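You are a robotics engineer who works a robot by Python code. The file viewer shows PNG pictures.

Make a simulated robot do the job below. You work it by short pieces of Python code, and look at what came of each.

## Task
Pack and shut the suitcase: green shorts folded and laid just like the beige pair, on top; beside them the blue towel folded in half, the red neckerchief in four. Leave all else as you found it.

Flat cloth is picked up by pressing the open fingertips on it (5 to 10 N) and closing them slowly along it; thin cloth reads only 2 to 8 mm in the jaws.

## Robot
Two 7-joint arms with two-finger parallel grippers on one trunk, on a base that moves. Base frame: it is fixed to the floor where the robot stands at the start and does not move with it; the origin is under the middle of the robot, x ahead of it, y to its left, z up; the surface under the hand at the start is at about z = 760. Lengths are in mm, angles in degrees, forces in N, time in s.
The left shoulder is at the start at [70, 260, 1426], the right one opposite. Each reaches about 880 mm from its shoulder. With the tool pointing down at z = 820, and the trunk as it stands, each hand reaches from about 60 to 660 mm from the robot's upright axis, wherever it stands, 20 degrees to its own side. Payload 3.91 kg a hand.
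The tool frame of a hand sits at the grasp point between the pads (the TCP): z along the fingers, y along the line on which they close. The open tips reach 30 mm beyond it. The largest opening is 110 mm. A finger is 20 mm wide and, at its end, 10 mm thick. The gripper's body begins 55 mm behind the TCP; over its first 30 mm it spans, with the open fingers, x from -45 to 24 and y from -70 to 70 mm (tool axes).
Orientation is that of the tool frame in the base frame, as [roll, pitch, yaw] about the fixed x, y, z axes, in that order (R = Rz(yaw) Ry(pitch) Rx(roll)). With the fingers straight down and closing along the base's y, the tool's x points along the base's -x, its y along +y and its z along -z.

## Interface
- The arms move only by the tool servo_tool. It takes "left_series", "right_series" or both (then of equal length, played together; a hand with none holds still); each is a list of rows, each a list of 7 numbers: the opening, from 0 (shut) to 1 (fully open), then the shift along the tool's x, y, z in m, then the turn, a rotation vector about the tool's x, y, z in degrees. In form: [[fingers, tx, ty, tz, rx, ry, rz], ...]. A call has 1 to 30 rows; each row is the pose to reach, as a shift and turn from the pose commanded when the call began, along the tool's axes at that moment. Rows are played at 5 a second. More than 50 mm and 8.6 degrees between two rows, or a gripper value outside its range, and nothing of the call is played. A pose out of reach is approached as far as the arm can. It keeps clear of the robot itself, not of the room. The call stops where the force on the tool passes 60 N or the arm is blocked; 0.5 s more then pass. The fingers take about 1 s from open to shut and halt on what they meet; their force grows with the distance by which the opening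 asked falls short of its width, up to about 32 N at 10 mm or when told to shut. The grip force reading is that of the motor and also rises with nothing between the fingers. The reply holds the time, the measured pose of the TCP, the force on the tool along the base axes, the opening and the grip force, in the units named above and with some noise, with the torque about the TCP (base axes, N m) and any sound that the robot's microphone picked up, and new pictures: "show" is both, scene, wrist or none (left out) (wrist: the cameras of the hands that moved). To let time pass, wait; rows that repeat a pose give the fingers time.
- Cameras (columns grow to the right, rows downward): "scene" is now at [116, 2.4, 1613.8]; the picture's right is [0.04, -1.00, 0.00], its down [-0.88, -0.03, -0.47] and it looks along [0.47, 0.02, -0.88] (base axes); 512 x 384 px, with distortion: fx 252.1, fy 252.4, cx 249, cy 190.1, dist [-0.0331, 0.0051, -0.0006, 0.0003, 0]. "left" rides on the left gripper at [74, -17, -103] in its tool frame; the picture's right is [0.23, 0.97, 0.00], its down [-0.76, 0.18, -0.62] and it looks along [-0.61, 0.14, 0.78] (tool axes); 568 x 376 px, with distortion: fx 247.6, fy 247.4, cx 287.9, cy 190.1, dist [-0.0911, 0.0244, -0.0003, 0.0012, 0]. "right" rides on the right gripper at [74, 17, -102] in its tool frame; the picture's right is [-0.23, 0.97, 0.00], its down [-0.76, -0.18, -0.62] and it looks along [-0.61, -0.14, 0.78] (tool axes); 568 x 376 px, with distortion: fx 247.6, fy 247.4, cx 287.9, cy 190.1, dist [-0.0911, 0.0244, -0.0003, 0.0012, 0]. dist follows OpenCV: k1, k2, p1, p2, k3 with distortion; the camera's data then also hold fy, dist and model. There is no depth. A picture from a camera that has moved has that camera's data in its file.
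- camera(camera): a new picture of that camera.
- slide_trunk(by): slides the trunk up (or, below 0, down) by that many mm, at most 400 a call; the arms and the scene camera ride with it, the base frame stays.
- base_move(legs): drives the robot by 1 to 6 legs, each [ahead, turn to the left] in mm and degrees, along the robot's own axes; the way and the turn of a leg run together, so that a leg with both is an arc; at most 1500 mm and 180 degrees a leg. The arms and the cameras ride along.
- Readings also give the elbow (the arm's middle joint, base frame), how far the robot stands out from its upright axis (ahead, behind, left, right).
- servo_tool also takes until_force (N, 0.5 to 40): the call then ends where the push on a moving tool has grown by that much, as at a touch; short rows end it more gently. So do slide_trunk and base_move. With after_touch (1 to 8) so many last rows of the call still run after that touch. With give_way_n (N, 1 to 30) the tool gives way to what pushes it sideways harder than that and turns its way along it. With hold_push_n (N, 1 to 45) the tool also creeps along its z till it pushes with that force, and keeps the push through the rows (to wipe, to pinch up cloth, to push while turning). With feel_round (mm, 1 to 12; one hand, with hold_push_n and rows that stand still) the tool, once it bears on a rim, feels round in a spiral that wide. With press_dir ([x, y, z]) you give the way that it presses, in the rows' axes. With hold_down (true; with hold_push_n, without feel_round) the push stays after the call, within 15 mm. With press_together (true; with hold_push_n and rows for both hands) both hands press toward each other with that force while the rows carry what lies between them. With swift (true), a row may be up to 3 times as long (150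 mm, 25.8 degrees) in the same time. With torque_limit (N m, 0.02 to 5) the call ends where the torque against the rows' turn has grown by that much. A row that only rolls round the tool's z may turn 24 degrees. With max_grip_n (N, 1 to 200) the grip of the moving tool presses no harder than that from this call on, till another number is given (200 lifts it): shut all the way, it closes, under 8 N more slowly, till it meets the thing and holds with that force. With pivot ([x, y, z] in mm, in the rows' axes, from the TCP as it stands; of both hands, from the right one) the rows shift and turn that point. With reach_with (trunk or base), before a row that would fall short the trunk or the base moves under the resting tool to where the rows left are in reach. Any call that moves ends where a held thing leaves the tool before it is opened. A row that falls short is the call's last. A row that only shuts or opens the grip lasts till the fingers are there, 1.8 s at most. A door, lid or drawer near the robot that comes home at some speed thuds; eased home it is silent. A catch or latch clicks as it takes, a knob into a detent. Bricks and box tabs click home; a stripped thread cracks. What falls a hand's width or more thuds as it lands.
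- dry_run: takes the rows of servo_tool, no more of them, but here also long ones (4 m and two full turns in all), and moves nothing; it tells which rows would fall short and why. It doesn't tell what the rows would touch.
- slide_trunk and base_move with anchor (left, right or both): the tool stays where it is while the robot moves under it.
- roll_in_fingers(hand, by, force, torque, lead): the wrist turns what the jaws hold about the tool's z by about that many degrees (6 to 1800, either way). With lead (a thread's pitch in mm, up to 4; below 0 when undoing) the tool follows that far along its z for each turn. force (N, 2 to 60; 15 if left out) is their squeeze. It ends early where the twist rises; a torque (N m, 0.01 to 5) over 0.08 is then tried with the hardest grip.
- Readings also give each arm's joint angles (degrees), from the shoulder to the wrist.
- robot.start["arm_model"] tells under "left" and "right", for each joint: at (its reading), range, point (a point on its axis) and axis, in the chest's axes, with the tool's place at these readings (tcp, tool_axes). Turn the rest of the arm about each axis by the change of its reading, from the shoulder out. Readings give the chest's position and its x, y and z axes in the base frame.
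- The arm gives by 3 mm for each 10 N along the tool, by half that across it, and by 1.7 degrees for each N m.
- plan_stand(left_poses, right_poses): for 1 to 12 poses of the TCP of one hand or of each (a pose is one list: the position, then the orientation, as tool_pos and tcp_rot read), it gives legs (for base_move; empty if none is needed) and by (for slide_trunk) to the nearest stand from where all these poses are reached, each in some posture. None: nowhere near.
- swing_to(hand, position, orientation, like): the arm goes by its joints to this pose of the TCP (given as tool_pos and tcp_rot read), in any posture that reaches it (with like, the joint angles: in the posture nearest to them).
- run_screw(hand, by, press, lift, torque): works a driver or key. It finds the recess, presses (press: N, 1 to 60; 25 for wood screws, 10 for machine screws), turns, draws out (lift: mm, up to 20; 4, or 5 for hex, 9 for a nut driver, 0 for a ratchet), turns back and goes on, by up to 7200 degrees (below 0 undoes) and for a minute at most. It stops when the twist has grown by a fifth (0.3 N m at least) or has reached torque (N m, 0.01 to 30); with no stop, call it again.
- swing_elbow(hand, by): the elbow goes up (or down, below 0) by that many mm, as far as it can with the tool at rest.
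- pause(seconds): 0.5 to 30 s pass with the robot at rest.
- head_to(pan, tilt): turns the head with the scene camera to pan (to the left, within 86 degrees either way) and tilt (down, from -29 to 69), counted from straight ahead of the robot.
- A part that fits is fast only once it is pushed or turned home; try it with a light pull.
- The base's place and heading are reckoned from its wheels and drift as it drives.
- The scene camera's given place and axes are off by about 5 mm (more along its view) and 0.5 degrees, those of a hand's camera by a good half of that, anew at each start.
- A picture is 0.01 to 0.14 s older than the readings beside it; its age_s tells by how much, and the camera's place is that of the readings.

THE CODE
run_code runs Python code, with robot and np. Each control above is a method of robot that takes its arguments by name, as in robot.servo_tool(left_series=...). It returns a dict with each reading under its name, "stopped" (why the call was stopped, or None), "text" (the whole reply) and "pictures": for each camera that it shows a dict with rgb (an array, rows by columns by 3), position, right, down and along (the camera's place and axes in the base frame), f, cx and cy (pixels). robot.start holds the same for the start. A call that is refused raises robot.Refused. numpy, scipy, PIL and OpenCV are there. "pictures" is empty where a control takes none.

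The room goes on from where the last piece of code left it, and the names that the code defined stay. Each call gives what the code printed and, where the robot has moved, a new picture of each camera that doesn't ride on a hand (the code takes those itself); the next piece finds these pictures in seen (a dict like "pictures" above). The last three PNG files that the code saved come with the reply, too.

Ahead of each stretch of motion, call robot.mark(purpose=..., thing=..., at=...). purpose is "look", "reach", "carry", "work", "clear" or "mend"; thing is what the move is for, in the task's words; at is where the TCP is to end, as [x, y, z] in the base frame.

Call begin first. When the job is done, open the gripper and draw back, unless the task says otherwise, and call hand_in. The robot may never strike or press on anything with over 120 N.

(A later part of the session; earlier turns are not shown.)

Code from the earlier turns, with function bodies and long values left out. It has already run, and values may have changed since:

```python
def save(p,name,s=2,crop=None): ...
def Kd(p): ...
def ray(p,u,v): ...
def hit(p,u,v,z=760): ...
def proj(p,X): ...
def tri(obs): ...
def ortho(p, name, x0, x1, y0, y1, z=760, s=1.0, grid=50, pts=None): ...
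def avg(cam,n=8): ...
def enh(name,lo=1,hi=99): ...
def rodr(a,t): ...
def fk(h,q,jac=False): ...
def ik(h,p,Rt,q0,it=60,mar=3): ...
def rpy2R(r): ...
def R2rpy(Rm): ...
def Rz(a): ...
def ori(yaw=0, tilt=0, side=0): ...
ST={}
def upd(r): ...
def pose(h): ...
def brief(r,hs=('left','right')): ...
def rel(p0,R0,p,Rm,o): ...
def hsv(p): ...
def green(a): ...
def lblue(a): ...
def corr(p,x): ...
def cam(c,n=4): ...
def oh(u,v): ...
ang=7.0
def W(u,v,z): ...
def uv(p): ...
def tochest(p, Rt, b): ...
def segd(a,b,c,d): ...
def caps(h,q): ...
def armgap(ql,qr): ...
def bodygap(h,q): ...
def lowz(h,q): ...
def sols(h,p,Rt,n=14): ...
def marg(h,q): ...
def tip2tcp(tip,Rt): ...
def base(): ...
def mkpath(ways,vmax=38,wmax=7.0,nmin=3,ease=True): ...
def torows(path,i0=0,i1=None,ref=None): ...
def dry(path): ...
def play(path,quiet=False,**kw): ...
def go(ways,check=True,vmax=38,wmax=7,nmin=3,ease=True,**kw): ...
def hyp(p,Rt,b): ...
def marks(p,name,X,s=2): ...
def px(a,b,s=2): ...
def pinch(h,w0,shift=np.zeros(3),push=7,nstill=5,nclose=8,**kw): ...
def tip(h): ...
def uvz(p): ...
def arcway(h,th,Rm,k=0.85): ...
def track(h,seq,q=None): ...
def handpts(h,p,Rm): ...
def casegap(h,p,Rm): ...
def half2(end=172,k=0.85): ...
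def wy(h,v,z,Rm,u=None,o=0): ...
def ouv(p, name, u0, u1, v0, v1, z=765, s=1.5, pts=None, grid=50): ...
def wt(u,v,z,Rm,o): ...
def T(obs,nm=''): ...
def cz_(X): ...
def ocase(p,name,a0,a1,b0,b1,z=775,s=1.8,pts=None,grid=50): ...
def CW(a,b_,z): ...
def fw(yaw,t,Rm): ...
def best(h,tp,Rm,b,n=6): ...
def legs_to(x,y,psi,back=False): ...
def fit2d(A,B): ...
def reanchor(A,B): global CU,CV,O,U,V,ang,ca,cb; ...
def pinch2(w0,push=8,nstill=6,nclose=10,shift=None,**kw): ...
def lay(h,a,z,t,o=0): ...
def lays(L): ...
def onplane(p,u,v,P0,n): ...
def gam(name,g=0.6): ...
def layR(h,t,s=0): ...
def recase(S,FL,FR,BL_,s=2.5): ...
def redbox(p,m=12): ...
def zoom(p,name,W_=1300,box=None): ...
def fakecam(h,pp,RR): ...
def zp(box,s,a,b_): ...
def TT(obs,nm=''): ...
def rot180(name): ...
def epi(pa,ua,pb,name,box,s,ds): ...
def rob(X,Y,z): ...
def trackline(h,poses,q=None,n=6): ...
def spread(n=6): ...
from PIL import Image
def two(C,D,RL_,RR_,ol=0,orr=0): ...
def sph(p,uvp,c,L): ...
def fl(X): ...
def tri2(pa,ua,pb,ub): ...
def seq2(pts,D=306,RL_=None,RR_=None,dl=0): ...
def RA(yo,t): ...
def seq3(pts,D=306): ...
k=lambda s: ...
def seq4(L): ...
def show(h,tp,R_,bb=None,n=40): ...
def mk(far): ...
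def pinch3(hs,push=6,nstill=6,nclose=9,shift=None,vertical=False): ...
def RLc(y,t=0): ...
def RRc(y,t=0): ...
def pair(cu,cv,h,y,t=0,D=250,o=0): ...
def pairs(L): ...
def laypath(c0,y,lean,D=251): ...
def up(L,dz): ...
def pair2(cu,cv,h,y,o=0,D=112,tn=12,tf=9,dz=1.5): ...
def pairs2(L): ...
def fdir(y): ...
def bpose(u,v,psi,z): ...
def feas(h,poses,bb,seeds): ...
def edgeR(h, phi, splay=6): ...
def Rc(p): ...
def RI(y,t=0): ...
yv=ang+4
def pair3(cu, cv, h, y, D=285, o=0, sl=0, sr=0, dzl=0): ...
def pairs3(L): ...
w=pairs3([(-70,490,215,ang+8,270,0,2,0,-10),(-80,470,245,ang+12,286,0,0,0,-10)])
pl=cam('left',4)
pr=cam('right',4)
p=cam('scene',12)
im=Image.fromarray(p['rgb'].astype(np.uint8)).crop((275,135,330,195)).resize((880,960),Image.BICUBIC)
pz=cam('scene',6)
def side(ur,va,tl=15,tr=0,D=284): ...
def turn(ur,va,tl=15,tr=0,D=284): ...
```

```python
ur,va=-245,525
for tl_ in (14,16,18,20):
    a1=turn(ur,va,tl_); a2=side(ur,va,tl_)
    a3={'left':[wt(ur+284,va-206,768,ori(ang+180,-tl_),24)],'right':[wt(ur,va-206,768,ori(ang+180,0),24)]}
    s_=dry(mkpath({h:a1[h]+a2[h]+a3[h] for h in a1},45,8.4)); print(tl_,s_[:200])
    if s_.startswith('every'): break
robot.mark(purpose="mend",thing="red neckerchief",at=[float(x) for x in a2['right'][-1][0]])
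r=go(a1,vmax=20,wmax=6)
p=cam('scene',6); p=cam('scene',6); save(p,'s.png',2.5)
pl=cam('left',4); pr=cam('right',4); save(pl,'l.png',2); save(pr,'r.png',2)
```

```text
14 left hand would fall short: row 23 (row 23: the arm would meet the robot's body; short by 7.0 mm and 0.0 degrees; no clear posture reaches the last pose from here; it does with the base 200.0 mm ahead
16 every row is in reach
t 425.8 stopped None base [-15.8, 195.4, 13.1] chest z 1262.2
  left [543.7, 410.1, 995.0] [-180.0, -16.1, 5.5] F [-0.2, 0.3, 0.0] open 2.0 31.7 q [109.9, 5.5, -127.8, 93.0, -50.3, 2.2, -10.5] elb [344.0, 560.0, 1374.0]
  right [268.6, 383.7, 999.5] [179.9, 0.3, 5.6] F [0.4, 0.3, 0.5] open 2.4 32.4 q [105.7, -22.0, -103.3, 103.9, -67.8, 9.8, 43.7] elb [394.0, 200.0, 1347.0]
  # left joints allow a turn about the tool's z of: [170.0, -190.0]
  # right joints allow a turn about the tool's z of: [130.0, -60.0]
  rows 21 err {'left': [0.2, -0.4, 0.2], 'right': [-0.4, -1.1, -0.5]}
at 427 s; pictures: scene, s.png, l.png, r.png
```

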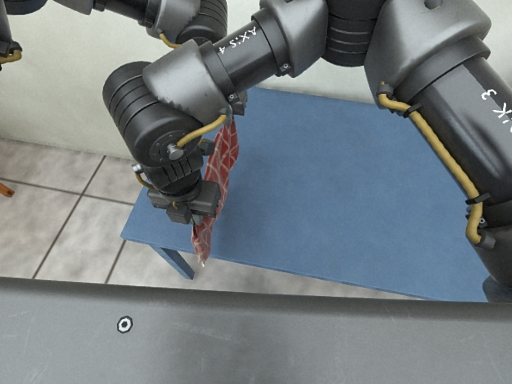

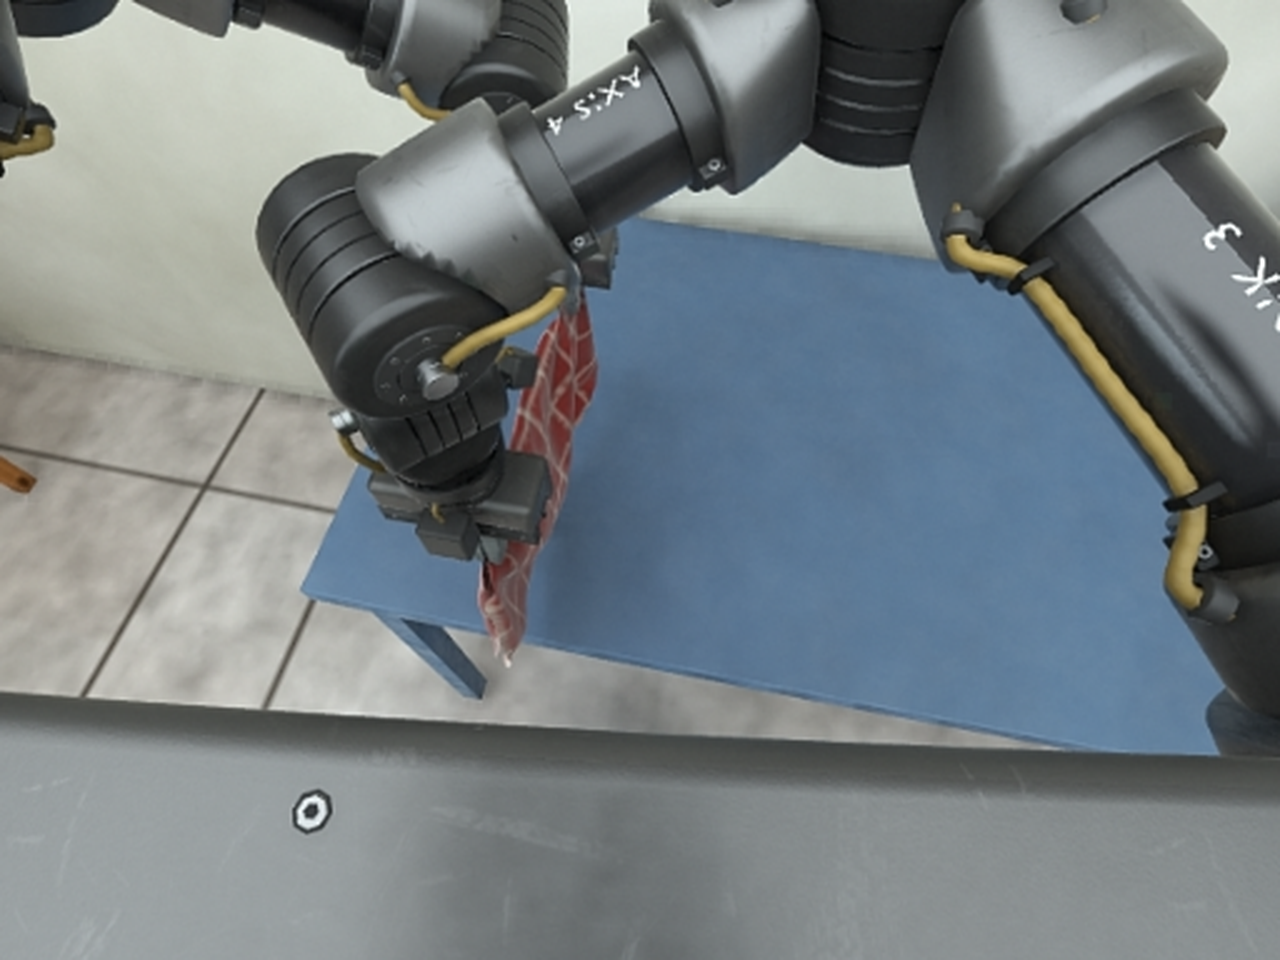

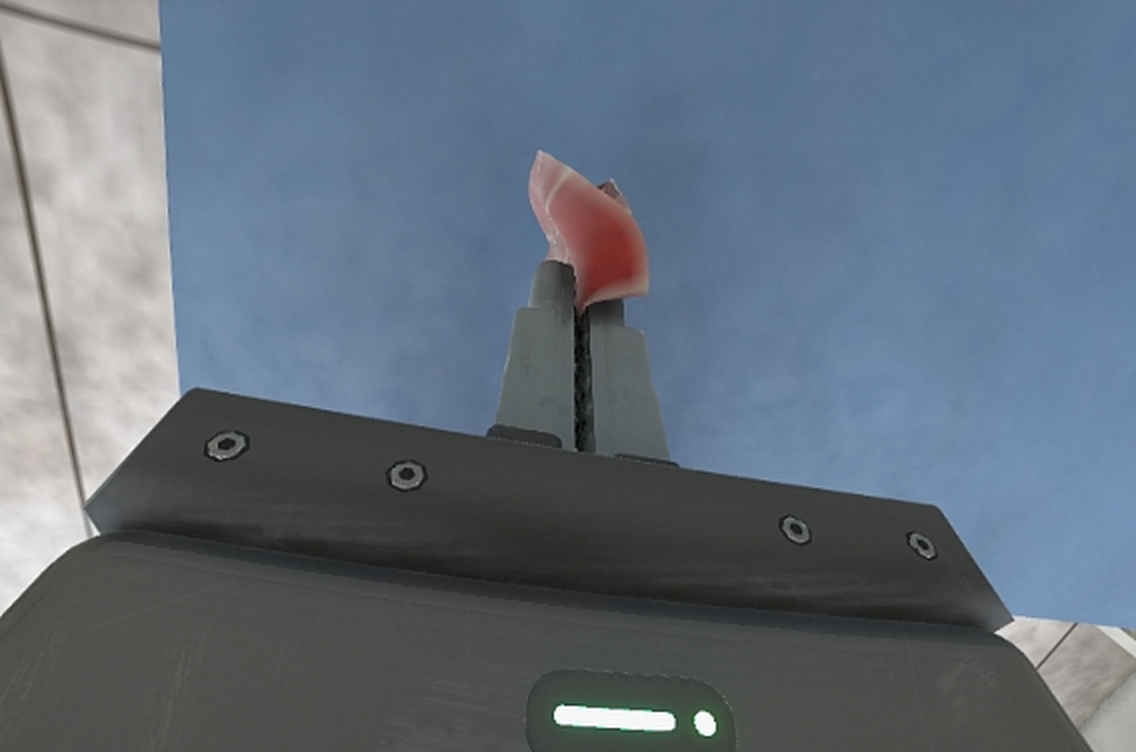

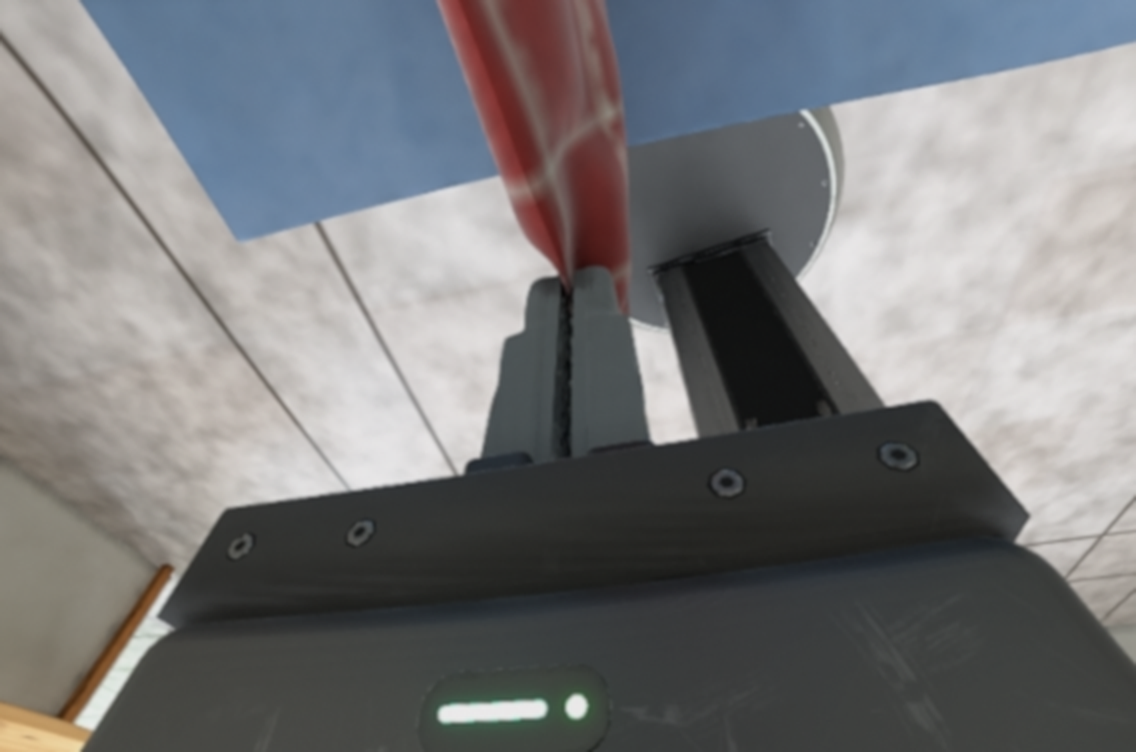

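```python
prof=[(2,178),(25,156),(65,127),(108,90),(150,48),(190,9)]
w={'left':[wt(ur+287,va-s*0.94,760+(h-9)*0.93+11,ori(ang+180,-16),0) for s,h in prof],'right':[wt(ur,va-s,760+h,ori(ang+180,0),0) for s,h in prof]}
r=go(w,vmax=15)
p=cam('scene',6); save(p,'s.png',2.5)
ouv(p,'o.png',-330,130,240,620,763,2.2)
pl=cam('left',4); pr=cam('right',4); save(pr,'r.png',2)
```

```text
t 431.9 stopped None base [-15.8, 195.3, 13.1] chest z 1262.8
  left [562.6, 233.1, 801.5] [-179.7, -16.3, 5.1] F [-2.2, 1.0, 6.3] open 2.2 31.9 q [73.8, -20.6, -115.5, 43.3, -57.6, -10.9, -30.6] elb [349.0, 386.0, 1154.0]
  right [286.5, 196.0, 799.4] [-180.0, -0.4, 5.2] F [1.3, 0.5, 2.2] open 2.4 31.8 q [79.2, -2.0, -127.9, 118.7, -61.1, -27.2, 35.5] elb [462.0, 80.0, 1173.0]
  # left joints allow a turn about the tool's z of: [150.0, -260.0]
  # right joints allow a turn about the tool's z of: [140.0, -210.0]
  rows 24 err {'left': [-0.5, 0.2, 1.7], 'right': [-0.2, 0.4, 0.4]}
at 432 s; pictures: scene, s.png, o.png, r.png
```

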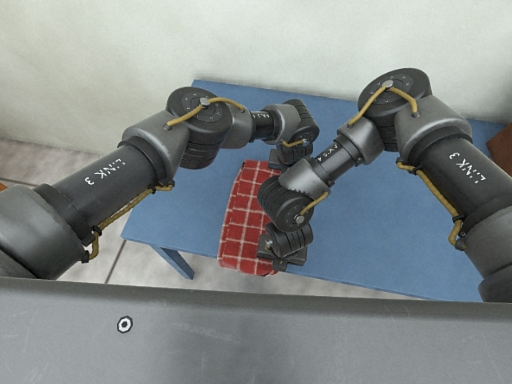

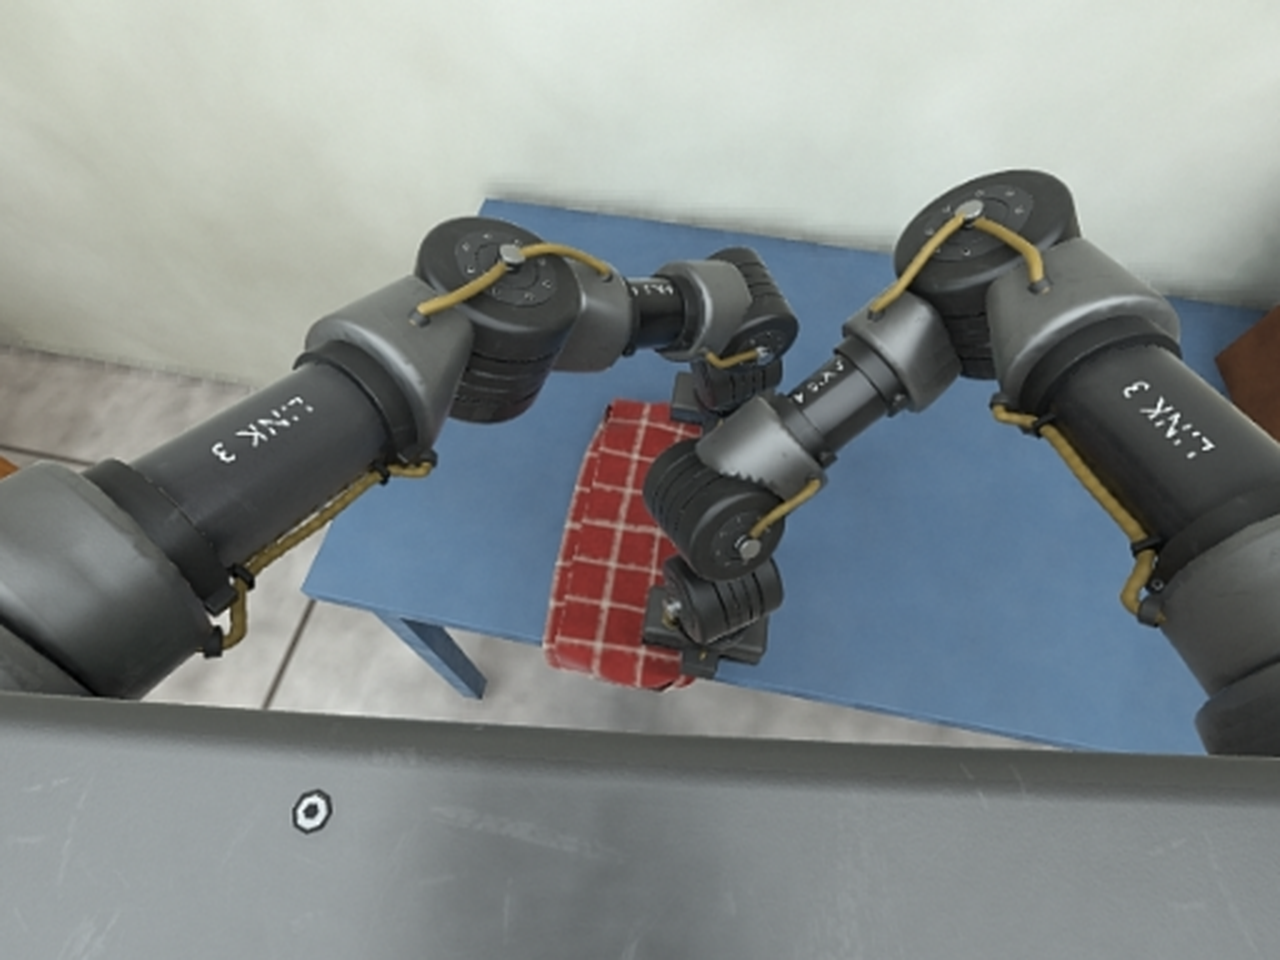

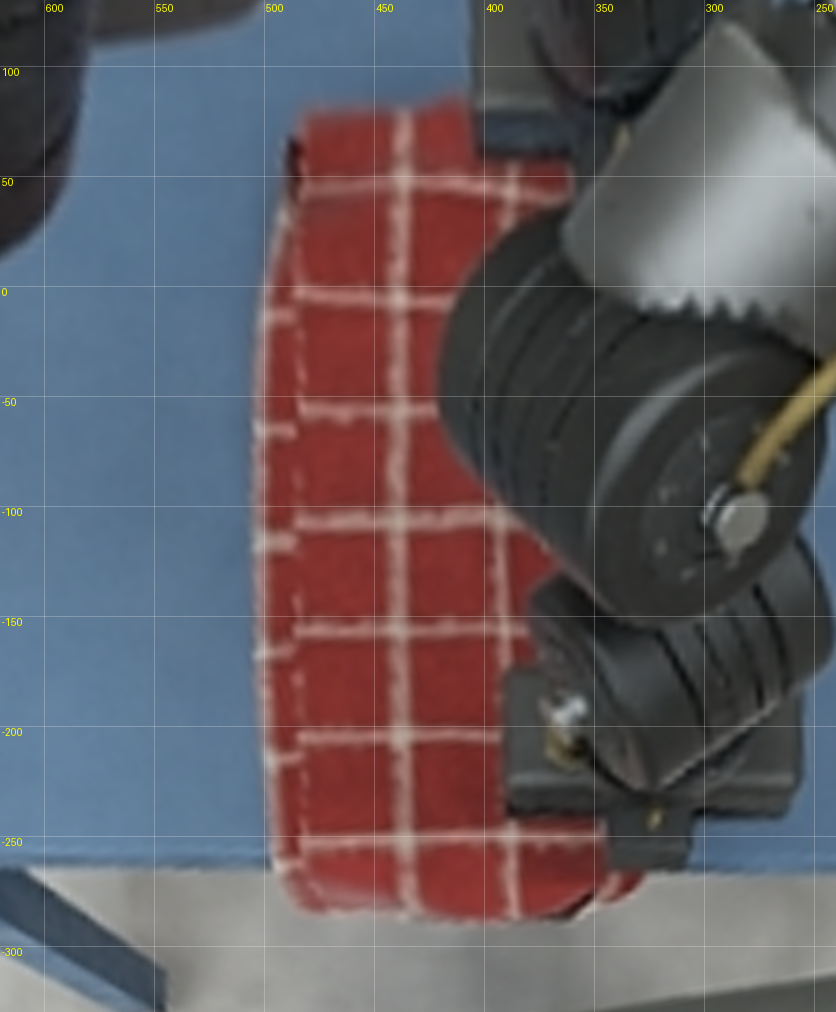

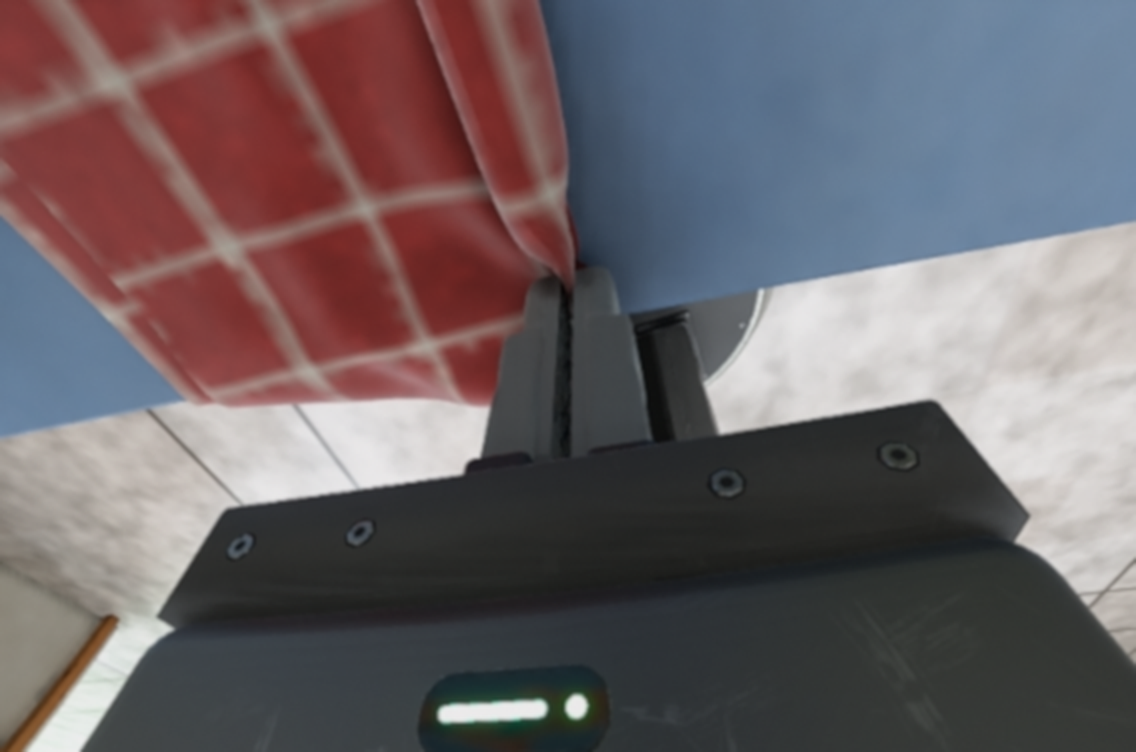

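```python
tl,tr=uvz(tip('left')),uvz(tip('right')); print(tl,tr)
Rl_,Rr_=ori(ang+180,-16),ori(ang+180,0)
w={'left':[wt(tl[0]-2,tl[1]-6,773,Rl_,26),wt(tl[0]-6,320,772,Rl_,30),wt(tl[0]-14,322,815,ori(ang+180,-20),36)],
   'right':[wt(tr[0],tr[1]-6,770,Rr_,26),wt(tr[0],306,769,Rr_,30),wt(tr[0]-6,298,815,Rr_,36)]}
robot.mark(purpose="clear",thing="red neckerchief",at=[float(x) for x in w['right'][-1][0]])
r=go(w,vmax=9)
p=cam('scene',6); save(p,'s.png',2.5)
pl=cam('left',4); pr=cam('right',4); save(pr,'r.png',2); save(pl,'l.png',2)
```

```text
[ 41.6 346.7 772.7] [-244.9  335.4  769.4]
t 434.8 stopped None base [-15.8, 195.3, 13.1] chest z 1261.8
  left [550.0, 208.1, 840.9] [-179.9, -19.8, 5.2] F [0.8, 0.4, -0.2] open 34.9 0.1 q [72.4, -17.9, -98.7, 52.5, -67.0, -28.6, -31.2] elb [351.0, 401.0, 1151.0]
  right [285.1, 157.6, 844.3] [180.0, 0.0, 5.3] F [-0.1, 0.7, 0.6] open 35.0 0.1 q [83.8, 2.6, -125.4, 130.8, -65.4, -27.4, 42.0] elb [476.0, 53.0, 1203.0]
  # left joints allow a turn about the tool's z of: [160.0, -190.0]
  # right joints allow a turn about the tool's z of: [130.0, -210.0]
  rows 12 err {'left': [0.9, 1.0, -2.3], 'right': [0.8, -0.7, -0.7]}
at 435 s; pictures: scene, s.png, r.png, l.png
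```

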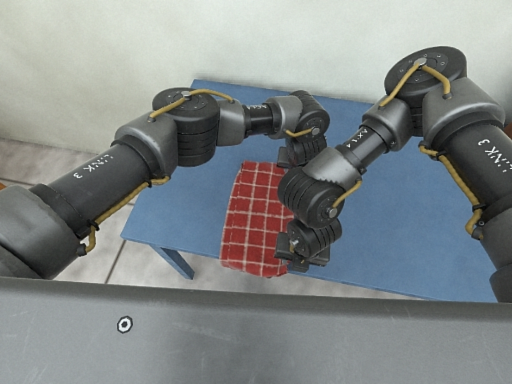

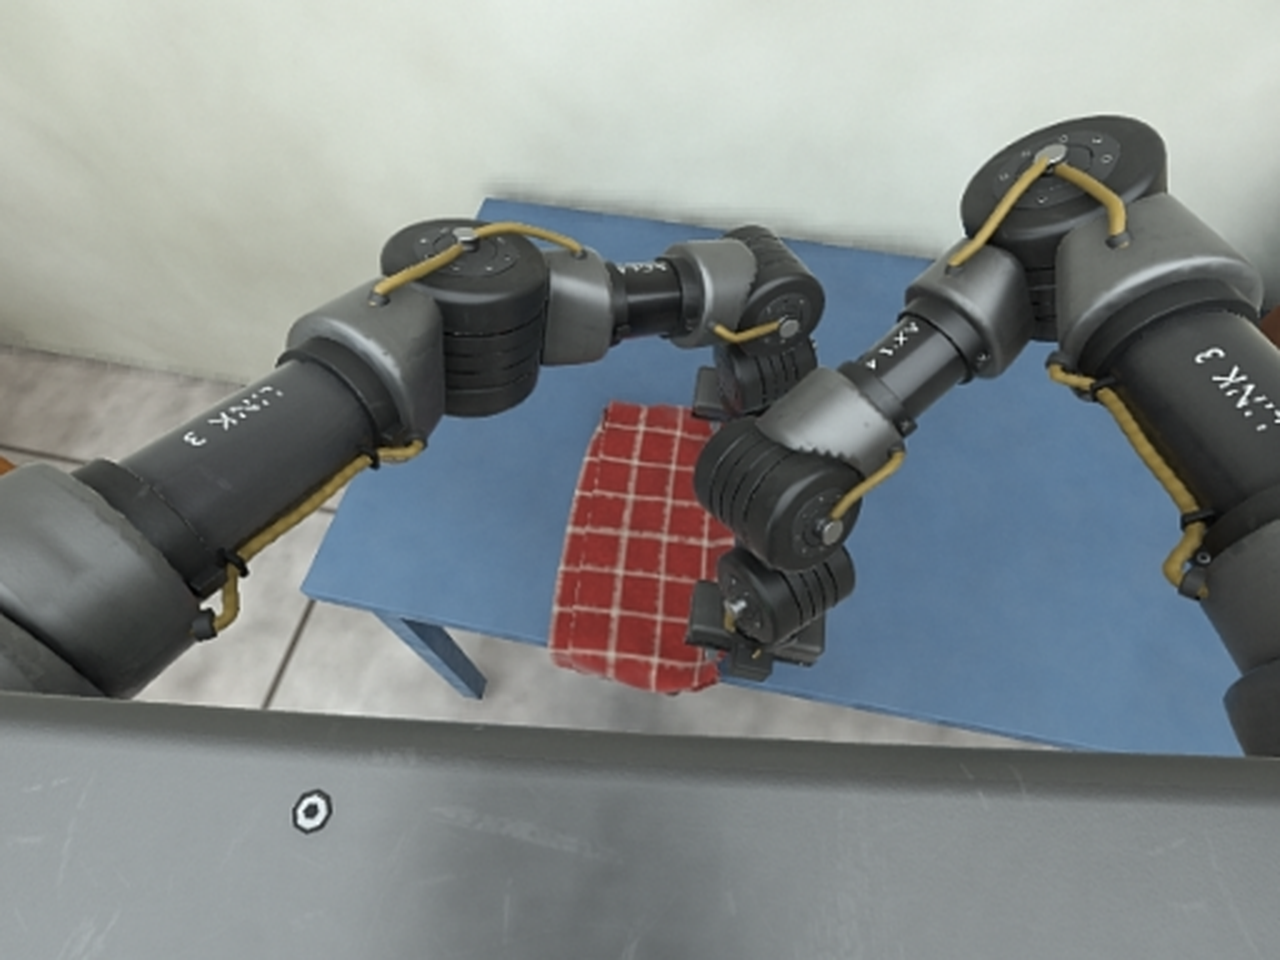

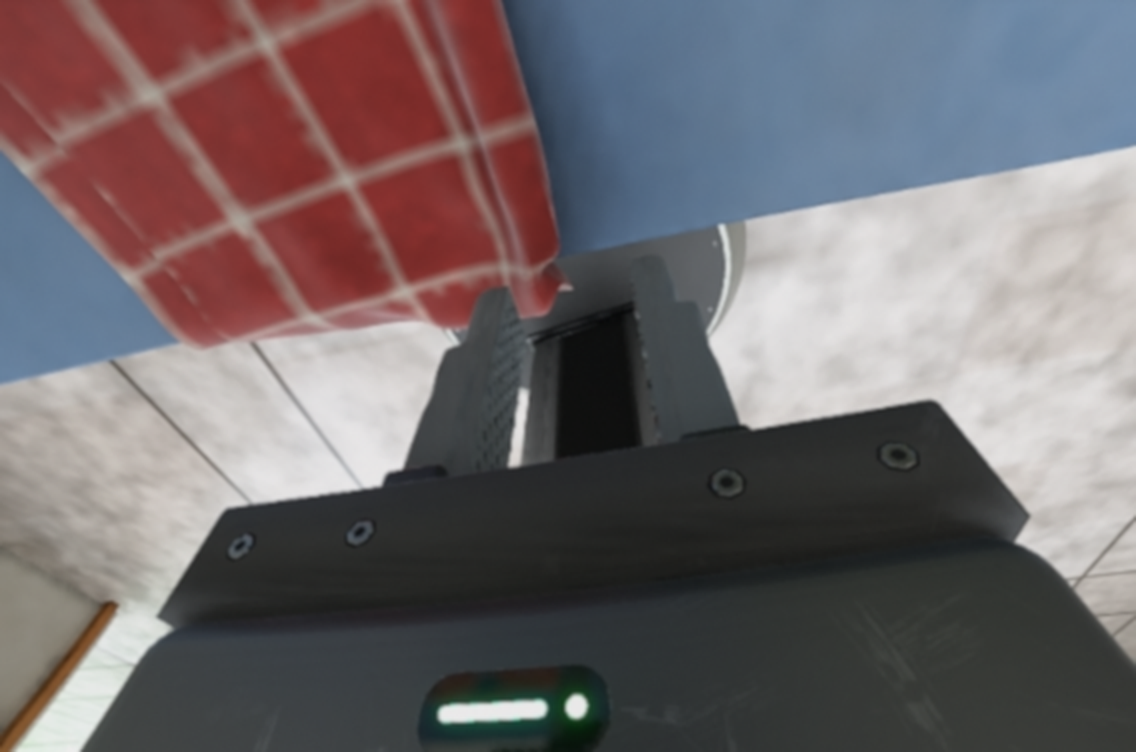

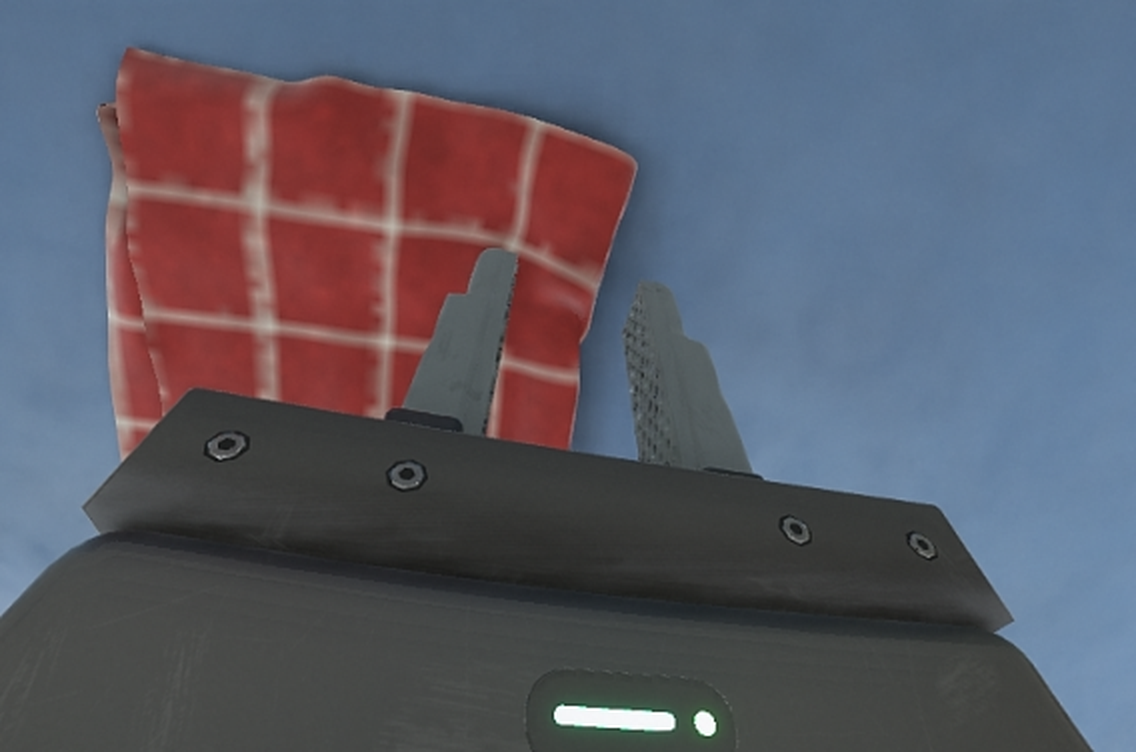

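```python
ouv(pl,'l.png',-100,130,260,540,763,3,None,20)
ouv(pr,'r.png',-320,-100,260,540,763,3,None,20)
for phi in (0,12,25):
  for sp in (8,16):
    EL,ER=edgeR('left',phi,sp),edgeR('right',phi,sp)
    w={'left':[wt(-20,470,880,ori(ang+220,-20),60),wt(-200,540,890,fw(ang,35,ori(ang-90,sp)),80),wt(-330,490,810,fw(ang,65,ori(ang-90,sp)),90),wt(-335,458,750,EL,90),wt(-260,455,755,EL,90)],
       'right':[wt(-265,280,850,ori(ang+140,0),60),wt(-300,290,840,fw(ang,35,ori(ang+90,sp)),80),wt(-335,320,800,fw(ang,65,ori(ang+90,sp)),90),wt(-335,333,750,ER,90),wt(-260,335,755,ER,90)]}
    print(phi,sp,dry(mkpath(w,45,8.4))[:420])
```

```text
0 8 left hand would fall short: row 15, 16, 17, 18, 19, 20, 21, 22, 23, 24, 25, 26 (row 15: joint 3, 4 at its end (1 is at the shoulder); short by 21.0 mm and 5.0 degrees; another posture of the arm reaches the last pose; with reach_with the robot looks for a place from which the rows are in reach)
right hand would fall short: row 10, 11, 12, 13, 14, 15, 16, 17, 18, 19, 20, 21, 22, 23, 24, 25, 26 (row 10: joint 3, 4 at i
0 16 left hand would fall short: row 16, 17, 18, 19, 20, 21, 22, 23, 24, 25, 26 (row 16: joint 3, 4 at its end (1 is at the shoulder); short by 33.0 mm and 6.0 degrees; another posture of the arm reaches the last pose; with reach_with the robot looks for a place from which the rows are in reach)
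right hand would fall short: row 9, 10, 11, 12, 13, 14, 15, 16, 17, 18, 19, 20, 21, 22, 23, 24, 25, 26 (row 9: joint 3, 4 at its
12 8 left hand would fall short: row 15, 16, 17, 18, 19, 20, 21, 22, 23, 24 (row 15: joint 3, 4 at its end (1 is at the shoulder); short by 28.0 mm and 6.0 degrees; another posture of the arm reaches the last pose; with reach_with the robot looks for a place from which the rows are in reach)
right hand would fall short: row 9, 10, 11, 12, 13, 14, 15, 16, 17, 18, 19, 20, 21, 22, 23, 24 (row 9: joint 3, 4 at its end (1 is a
12 16 left hand would fall short: row 15, 16, 17, 18, 19, 20, 21 (row 15: joint 4 at its end (1 is at the shoulder); short by 15.0 mm and 3.0 degrees; another posture of the arm reaches the last pose; with reach_with the robot looks for a place from which the rows are in reach)
right hand would fall short: row 9, 10, 11, 12, 13, 14, 15, 16, 17, 18, 19, 20, 21, 22, 23, 24 (row 9: joint 3, 4 at its end (1 is at the shoulder)
25 8 left hand would fall short: row 15, 16, 17, 18, 19, 20, 21, 22, 23, 24 (row 15: joint 3, 4 at its end (1 is at the shoulder); short by 25.0 mm and 6.0 degrees; another posture of the arm reaches the last pose; with reach_with the robot looks for a place from which the rows are in reach)
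right hand would fall short: row 9, 10, 11, 12, 13, 14, 15, 16, 17, 18, 19, 20, 21, 22, 23, 24 (row 9: joint 3, 4 at its end (1 is a
25 16 left hand would fall short: row 15, 16, 17, 18, 19, 20, 21 (row 15: joint 4 at its end (1 is at the shoulder); short by 14.0 mm and 3.0 degrees; another posture of the arm reaches the last pose; with reach_with the robot looks for a place from which the rows are in reach)
right hand would fall short: row 9, 10, 11, 12, 13, 14, 15, 16, 17, 18, 19, 20, 21, 22, 23, 24 (row 9: joint 3, 4 at its end (1 is at the shoulder)
at 435 s; pictures: scene, l.png, r.png
```

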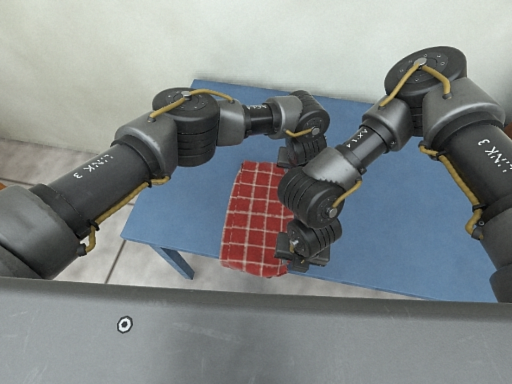

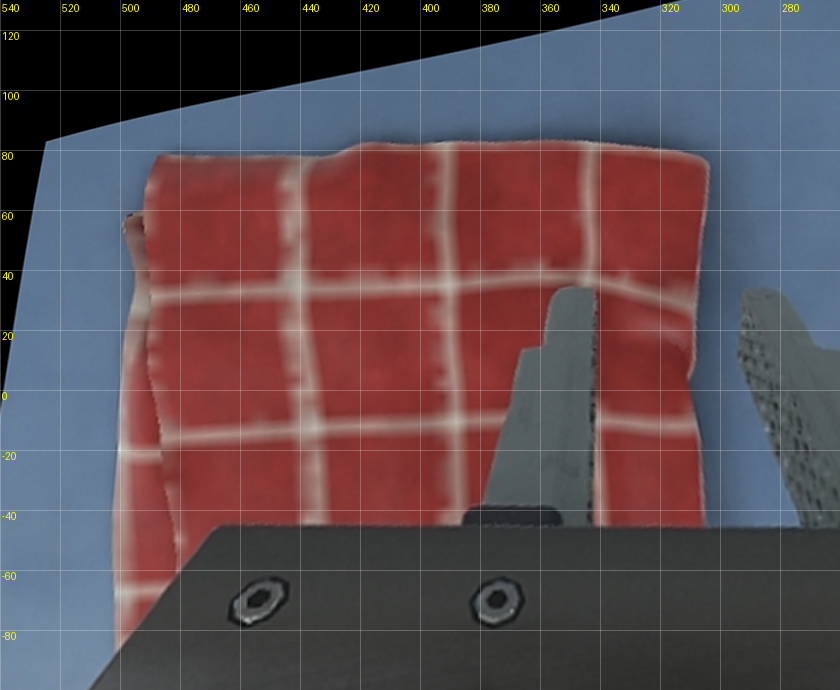

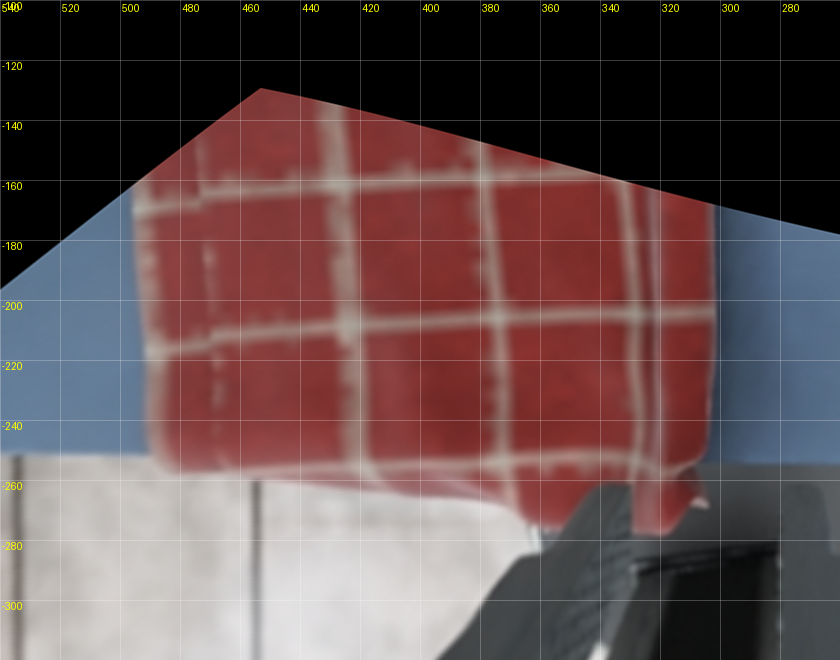

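```python
def hyp2(way,bb):
    pc_,R2=tochest(way[0],way[1],bb)
    q=hyp(way[0],way[1],bb)
    return (q[0],q[1],way[2])
b=base()
def mkedge(phi,sp):
    EL,ER=edgeR('left',phi,sp),edgeR('right',phi,sp)
    return {'left':[wt(-300,500,860,fw(ang,40,ori(ang-90,sp)),80),wt(-320,458,760,EL,90),wt(-245,455,755,EL,90),wt(-264,455,760,EL,0)],
       'right':[wt(-300,290,860,fw(ang,40,ori(ang+90,sp)),80),wt(-320,335,760,ER,90),wt(-255,338,755,ER,90),wt(-264,338,760,ER,0)]}
for back,zc in ((0,1450),(80,1400),(150,1262),(150,1400),(220,1400)):
    bb=(b[0]-back*np.cos(np.radians(b[2])),b[1]-back*np.sin(np.radians(b[2])),b[2],zc)
    for phi in (0,12):
        w=mkedge(phi,10)
        w2={h:[hyp2(x,bb) for x in w[h]] for h in w}
        print(back,zc,phi,dry(mkpath(w2,60,8.4))[:300].replace('\n',' | '))
```

```text
0 1450 0 left hand would fall short: row 17, 18, 19, 20, 21, 22, 23 (row 17: joint 3, 6 at its end (1 is at the shoulder); short by 25.0 mm and 8.0 degrees; the last pose is in reach with the trunk moved by -100.0 mm; with reach_with the robot looks for a place from which the rows are in reach) | right hand wo
0 1450 12 left hand would fall short: row 16, 17, 18, 19, 20, 21 (row 16: joint 3, 5, 6 at its end (1 is at the shoulder); short by 19.0 mm and 4.0 degrees; another posture of the arm reaches the last pose; with reach_with the robot looks for a place from which the rows are in reach) | right hand would fall sho
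80 1400 0 right hand would fall short: row 10, 11, 12, 13, 14, 15, 16, 17, 18, 19, 20, 21, 22, 23 (row 10: joint 3, 5 at its end (1 is at the shoulder); short by 9.0 mm and 8.0 degrees; the last pose is in reach with the trunk moved by -100.0 mm; with reach_with the robot looks for a place from which the rows
80 1400 12 right hand would fall short: row 10, 11, 12, 13, 14, 15, 16, 17, 18, 19, 20, 21 (row 10: joint 3, 5 at its end (1 is at the shoulder); short by 12.0 mm and 9.0 degrees; another posture of the arm reaches the last pose; with reach_with the robot looks for a place from which the rows are in reach)
150 1262 0 left hand would fall short: row 14, 15, 16, 17, 18, 19, 20, 21, 22, 23 (row 14: joint 5 at its end (1 is at the shoulder); short by 6.0 mm and 5.0 degrees; another posture of the arm reaches the last pose; with reach_with the robot looks for a place from which the rows are in reach) | right hand would
150 1262 12 left hand would fall short: row 14, 15, 16, 17, 18, 19, 20, 21 (row 14: joint 3, 5 at its end (1 is at the shoulder); short by 9.0 mm and 5.0 degrees; another posture of the arm reaches the last pose; with reach_with the robot looks for a place from which the rows are in reach) | right hand would fall
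150 1400 0 left hand would fall short: row 22 (row 22: the arm would meet the robot's body; short by 10.0 mm and 0.0 degrees; another posture of the arm reaches the last pose; with reach_with the robot looks for a place from which the rows are in reach) | right hand would fall short: row 19, 20, 21, 22, 23 (row 
150 1400 12 right hand would fall short: row 18, 19, 20, 21 (row 18: joint 3 at its end (1 is at the shoulder); short by 16.0 mm and 6.0 degrees; another posture of the arm reaches the last pose; with reach_with the robot looks for a place from which the rows are in reach)
220 1400 0 left hand would fall short: row 21, 22, 23 (row 21: the arm would meet the robot's body; short by 12.0 mm and 1.0 degrees; the last pose is in reach with the trunk moved by -100.0 mm; with reach_with the robot looks for a place from which the rows are in reach) | right hand would fall short: row 17, 1
220 1400 12 right hand would fall short: row 16, 17, 18, 19, 20, 21 (row 16: joint 3 at its end (1 is at the shoulder); short by 34.0 mm and 7.0 degrees; another posture of the arm reaches the last pose; with reach_with the robot looks for a place from which the rows are in reach)
at 435 s; pictures: scene
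```

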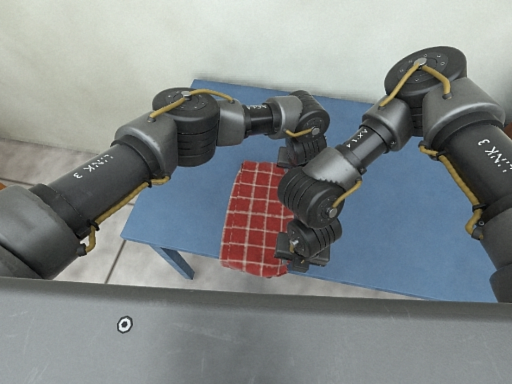

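```python
for back,zc in ((120,1330),(200,1262),(280,1262)):
    bb=(b[0]-back*np.cos(np.radians(b[2])),b[1]-back*np.sin(np.radians(b[2])),b[2],zc)
    for phi,sp in ((8,12),):
        for h,v_ in (('left',455),('right',338)):
            print(back,zc,phi,h); show(h,W(-264,v_,755),edgeR(h,phi,sp),bb,40)
print(ST['left_joint angles'],ST['right_joint angles'])
```

```text
120 1330 8 left
    [  18.   11. -117.   61.   81.  -18.  -40.]
    [  16.   12. -111.   62.   78.  -13.  -42.]
    [  11.   13. -100.   65.   72.   -6.  -47.]
    [ -0.  13. -74.  71.  53.   9. -61.]
    [-15.   5. -37.  77.  19.  20. -84.]
    [ -20.   -4.  -16.   77.   -5.   22. -100.]
    [ -20.  -14.    3.   76.  -26.   19. -114.]
    [ -19.  -20.   16.   74.  -40.   15. -124.]
120 1330 8 right
    [  4.   4. -92.  57.  81.  -8. -51.]
    [  2.   4. -87.  59.  78.  -4. -53.]
    [ -4.   4. -72.  63.  68.   7. -60.]
    [-16.  -2. -42.  71.  40.  23. -80.]
    [-20.  -6. -30.  74.  27.  26. -89.]
    [ -24.  -15.  -10.   75.    2.   29. -105.]
    [ -24.  -20.   -0.   75.  -10.   28. -113.]
    [ -24.  -20.   -0.   75.  -11.   28. -114.]
200 1262 8 left
    [  33.   15. -124.   76.   81.  -30.  -43.]
    [ 21.  19. -98.  80.  66. -16. -53.]
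    [ 13.  19. -83.  83.  55.  -9. -59.]
    [ -2.  12. -52.  86.  31.   2. -75.]
    [ -7.   8. -40.  87.  20.   4. -82.]
    [ -9.   5. -33.  88.  13.   5. -87.]
    [ -15.  -14.   -1.   87.  -19.    4. -107.]
    [ -14.  -20.    9.   86.  -30.    2. -114.]
200 1262 8 right
    [ 16.  10. -96.  75.  81. -21. -60.]
    [ 13.  10. -89.  76.  77. -17. -62.]
    [  9.  10. -81.  78.  71. -12. -66.]
    [  6.   9. -76.  79.  67.  -9. -68.]
    [ -8.   1. -46.  84.  42.   5. -84.]
    [ -18.  -15.  -14.   87.    7.   12. -105.]
    [ -19.  -20.   -6.   87.   -2.   12. -110.]
    [ -19.  -20.   -6.   87.   -2.   12. -110.]
280 1262 8 left
    [  45.   10. -135.   64.   73.  -40.  -21.]
    [  34.   15. -110.   68.   63.  -24.  -35.]
    [ 28.  16. -96.  70.  56. -16. -42.]
    [ 24.  16. -87.  71.  52. -12. -47.]
    [ 18.  15. -73.  73.  44.  -6. -55.]
    [  0.   1. -27.  77.   7.   5. -86.]
    [ -2.  -7. -12.  77.  -7.   5. -97.]
    [  -3.  -13.   -0.   77.  -18.    3. -106.]
    [  -3.  -17.    8.   76.  -25.    2. -112.]
280 1262 8 right
    [  34.    6. -119.   61.   81.  -43.  -38.]
    [  26.    8. -100.   64.   74.  -29.  -47.]
    [ 20.   8. -86.  67.  67. -20. -54.]
    [  9.   4. -60.  71.  52.  -5. -68.]
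    [  0.  -2. -39.  75.  35.   4. -82.]
    [  -6.  -16.  -12.   77.    8.   10. -103.]
    [  -7.  -19.   -5.   78.    1.   10. -108.]
    [  -7.  -20.   -3.   78.   -1.   10. -109.]
[72.4, -17.9, -98.7, 52.5, -67.0, -28.6, -31.2] [83.8, 2.6, -125.4, 130.8, -65.4, -27.4, 42.0]
at 435 s; pictures: none, as the robot has not moved
```

```python
bb=(0,0,ang,1262)
def robb(X,Y,z): return np.array([X*np.cos(np.radians(ang))-Y*np.sin(np.radians(ang)),X*np.sin(np.radians(ang))+Y*np.cos(np.radians(ang)),z])
for X_,z_ in ((560,900),(560,1050)):
  for phi in (8,30,50,70,90):
    s=sols('right',*tochest(tip2tcp(robb(X_,-60,z_),edgeR('right',phi,10)),edgeR('right',phi,10),bb),60)
    s=sorted(s,key=lambda q:q[4])
    print(X_,z_,phi)
    for q in s[::max(1,len(s)//6)]: print('     ',np.round(q))
```

```text
560 900 8
      [ -10.  -20.  -10.  107.   -0.  -19. -110.]
      [  -5.   -5.  -28.  107.   20.  -20. -100.]
      [  4.   7. -48. 106.  39. -23. -91.]
      [ 16.  15. -68. 104.  57. -29. -83.]
      [ 29.  18. -90. 103.  73. -36. -76.]
      [ 33.  18. -96. 102.  78. -38. -74.]
560 900 30
      [  93.   -9. -142.  112.  -71.  -72.  132.]
      [  81.   17. -127.  115.   -7.  -81.   43.]
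      [  -2.  -20.  -19.  114.   26.  -52. -120.]
      [   0.  -12.  -27.  114.   33.  -53. -114.]
      [ 13.   6. -50. 113.  49. -58. -96.]
      [  67.   19. -127.  112.   63.  -78.  -29.]
      [  53.   21. -109.  112.   71.  -73.  -54.]
560 900 50
      [ 62.  19. -76. 109. -81. -62.  70.]
      [ 62.  19. -76. 109. -81. -62.  70.]
      [ 69.  19. -87. 110. -74. -58.  75.]
      [  82.   17. -105.  111.  -63.  -53.   82.]
      [ 18.  -1. -20. 112. -45. -88. -27.]
      [ 18.   4. -32. 113.  -8. -88. -51.]
      [ 27.   7. -55. 111.  59. -89. -95.]
560 900 70
      [ 73.  17. -80.  98. -81. -33.  72.]
      [ 74.  17. -83.  98. -79. -32.  72.]
      [ 78.  18. -88.  99. -75. -29.  74.]
      [  91.   15. -110.  101.  -58.  -21.   81.]
      [ 102.    9. -128.  103.  -42.  -16.   88.]
      [  24.   -8.  -22.  104.    9. -107.  -76.]
      [  35.    3.  -48.  101.   61. -112. -101.]
560 900 90
      [ 80.  13. -85.  78. -81.  -6.  63.]
      [ 80.  13. -86.  78. -81.  -6.  64.]
      [ 80.  13. -86.  78. -80.  -5.  64.]
      [ 81.  13. -88.  78. -79.  -4.  65.]
      [  87.   12. -101.   81.  -69.    3.   69.]
      [  92.   11. -111.   83.  -61.    8.   73.]
      [  96.   10. -118.   84.  -54.   11.   77.]
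560 1050 8
      [  60.   19.  -77.  126.  -81. -105.   64.]
      [  -1.  -20.  -24.  127.   24.  -45. -123.]
      [  -1.  -20.  -24.  127.   24.  -45. -123.]
      [  -0.  -18.  -26.  127.   27.  -45. -123.]
      [   6.   -8.  -38.  127.   43.  -45. -120.]
      [  26.    8.  -67.  126.   78.  -48. -116.]
      [  28.    9.  -69.  126.   80.  -48. -116.]
560 1050 30
      [ 22. -19.  -2. 128. -81. -96. -19.]
      [ 114.   -6. -130.  128.  -79.  -57.  139.]
      [ 26.   1. -25. 129. -46. -95. -24.]
      [ 36.  15. -46. 129. -15. -94. -28.]
      [ 42.  20. -58. 129.   0. -94. -30.]
      [ 49.  23. -69. 129.  13. -94. -32.]
      [ 67.  25. -96. 129.  43. -95. -37.]
560 1050 50
      [100.  16. -97. 120. -81. -35. 101.]
      [101.  15. -98. 120. -80. -35. 101.]
      [ 102.   15. -100.  121.  -78.  -34.  101.]
      [ 103.   15. -101.  121.  -77.  -34.  101.]
      [ 104.   15. -102.  121.  -76.  -34.  102.]
      [ 115.   11. -117.  121.  -60.  -31.  104.]
560 1050 70
      [ 98.  17. -88. 105. -81. -11.  86.]
      [ 99.  17. -89. 105. -81. -11.  86.]
      [ 99.  17. -90. 106. -80. -10.  86.]
      [100.  17. -91. 106. -79. -10.  87.]
      [102.  17. -95. 106. -75.  -9.  87.]
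      [ 107.   17. -101.  107.  -69.   -7.   89.]
      [ 110.   16. -107.  107.  -63.   -5.   90.]
560 1050 90
      [101.  13. -93.  85. -81.  14.  73.]
      [101.  13. -93.  85. -81.  14.  73.]
      [101.  13. -93.  85. -81.  14.  73.]
      [102.  13. -95.  85. -79.  15.  74.]
      [ 106.   13. -102.   87.  -73.   19.   76.]
      [ 108.   12. -106.   87.  -68.   21.   78.]
      [ 117.    9. -123.   91.  -50.   28.   86.]
at 435 s; pictures: none, as the robot has not moved
```

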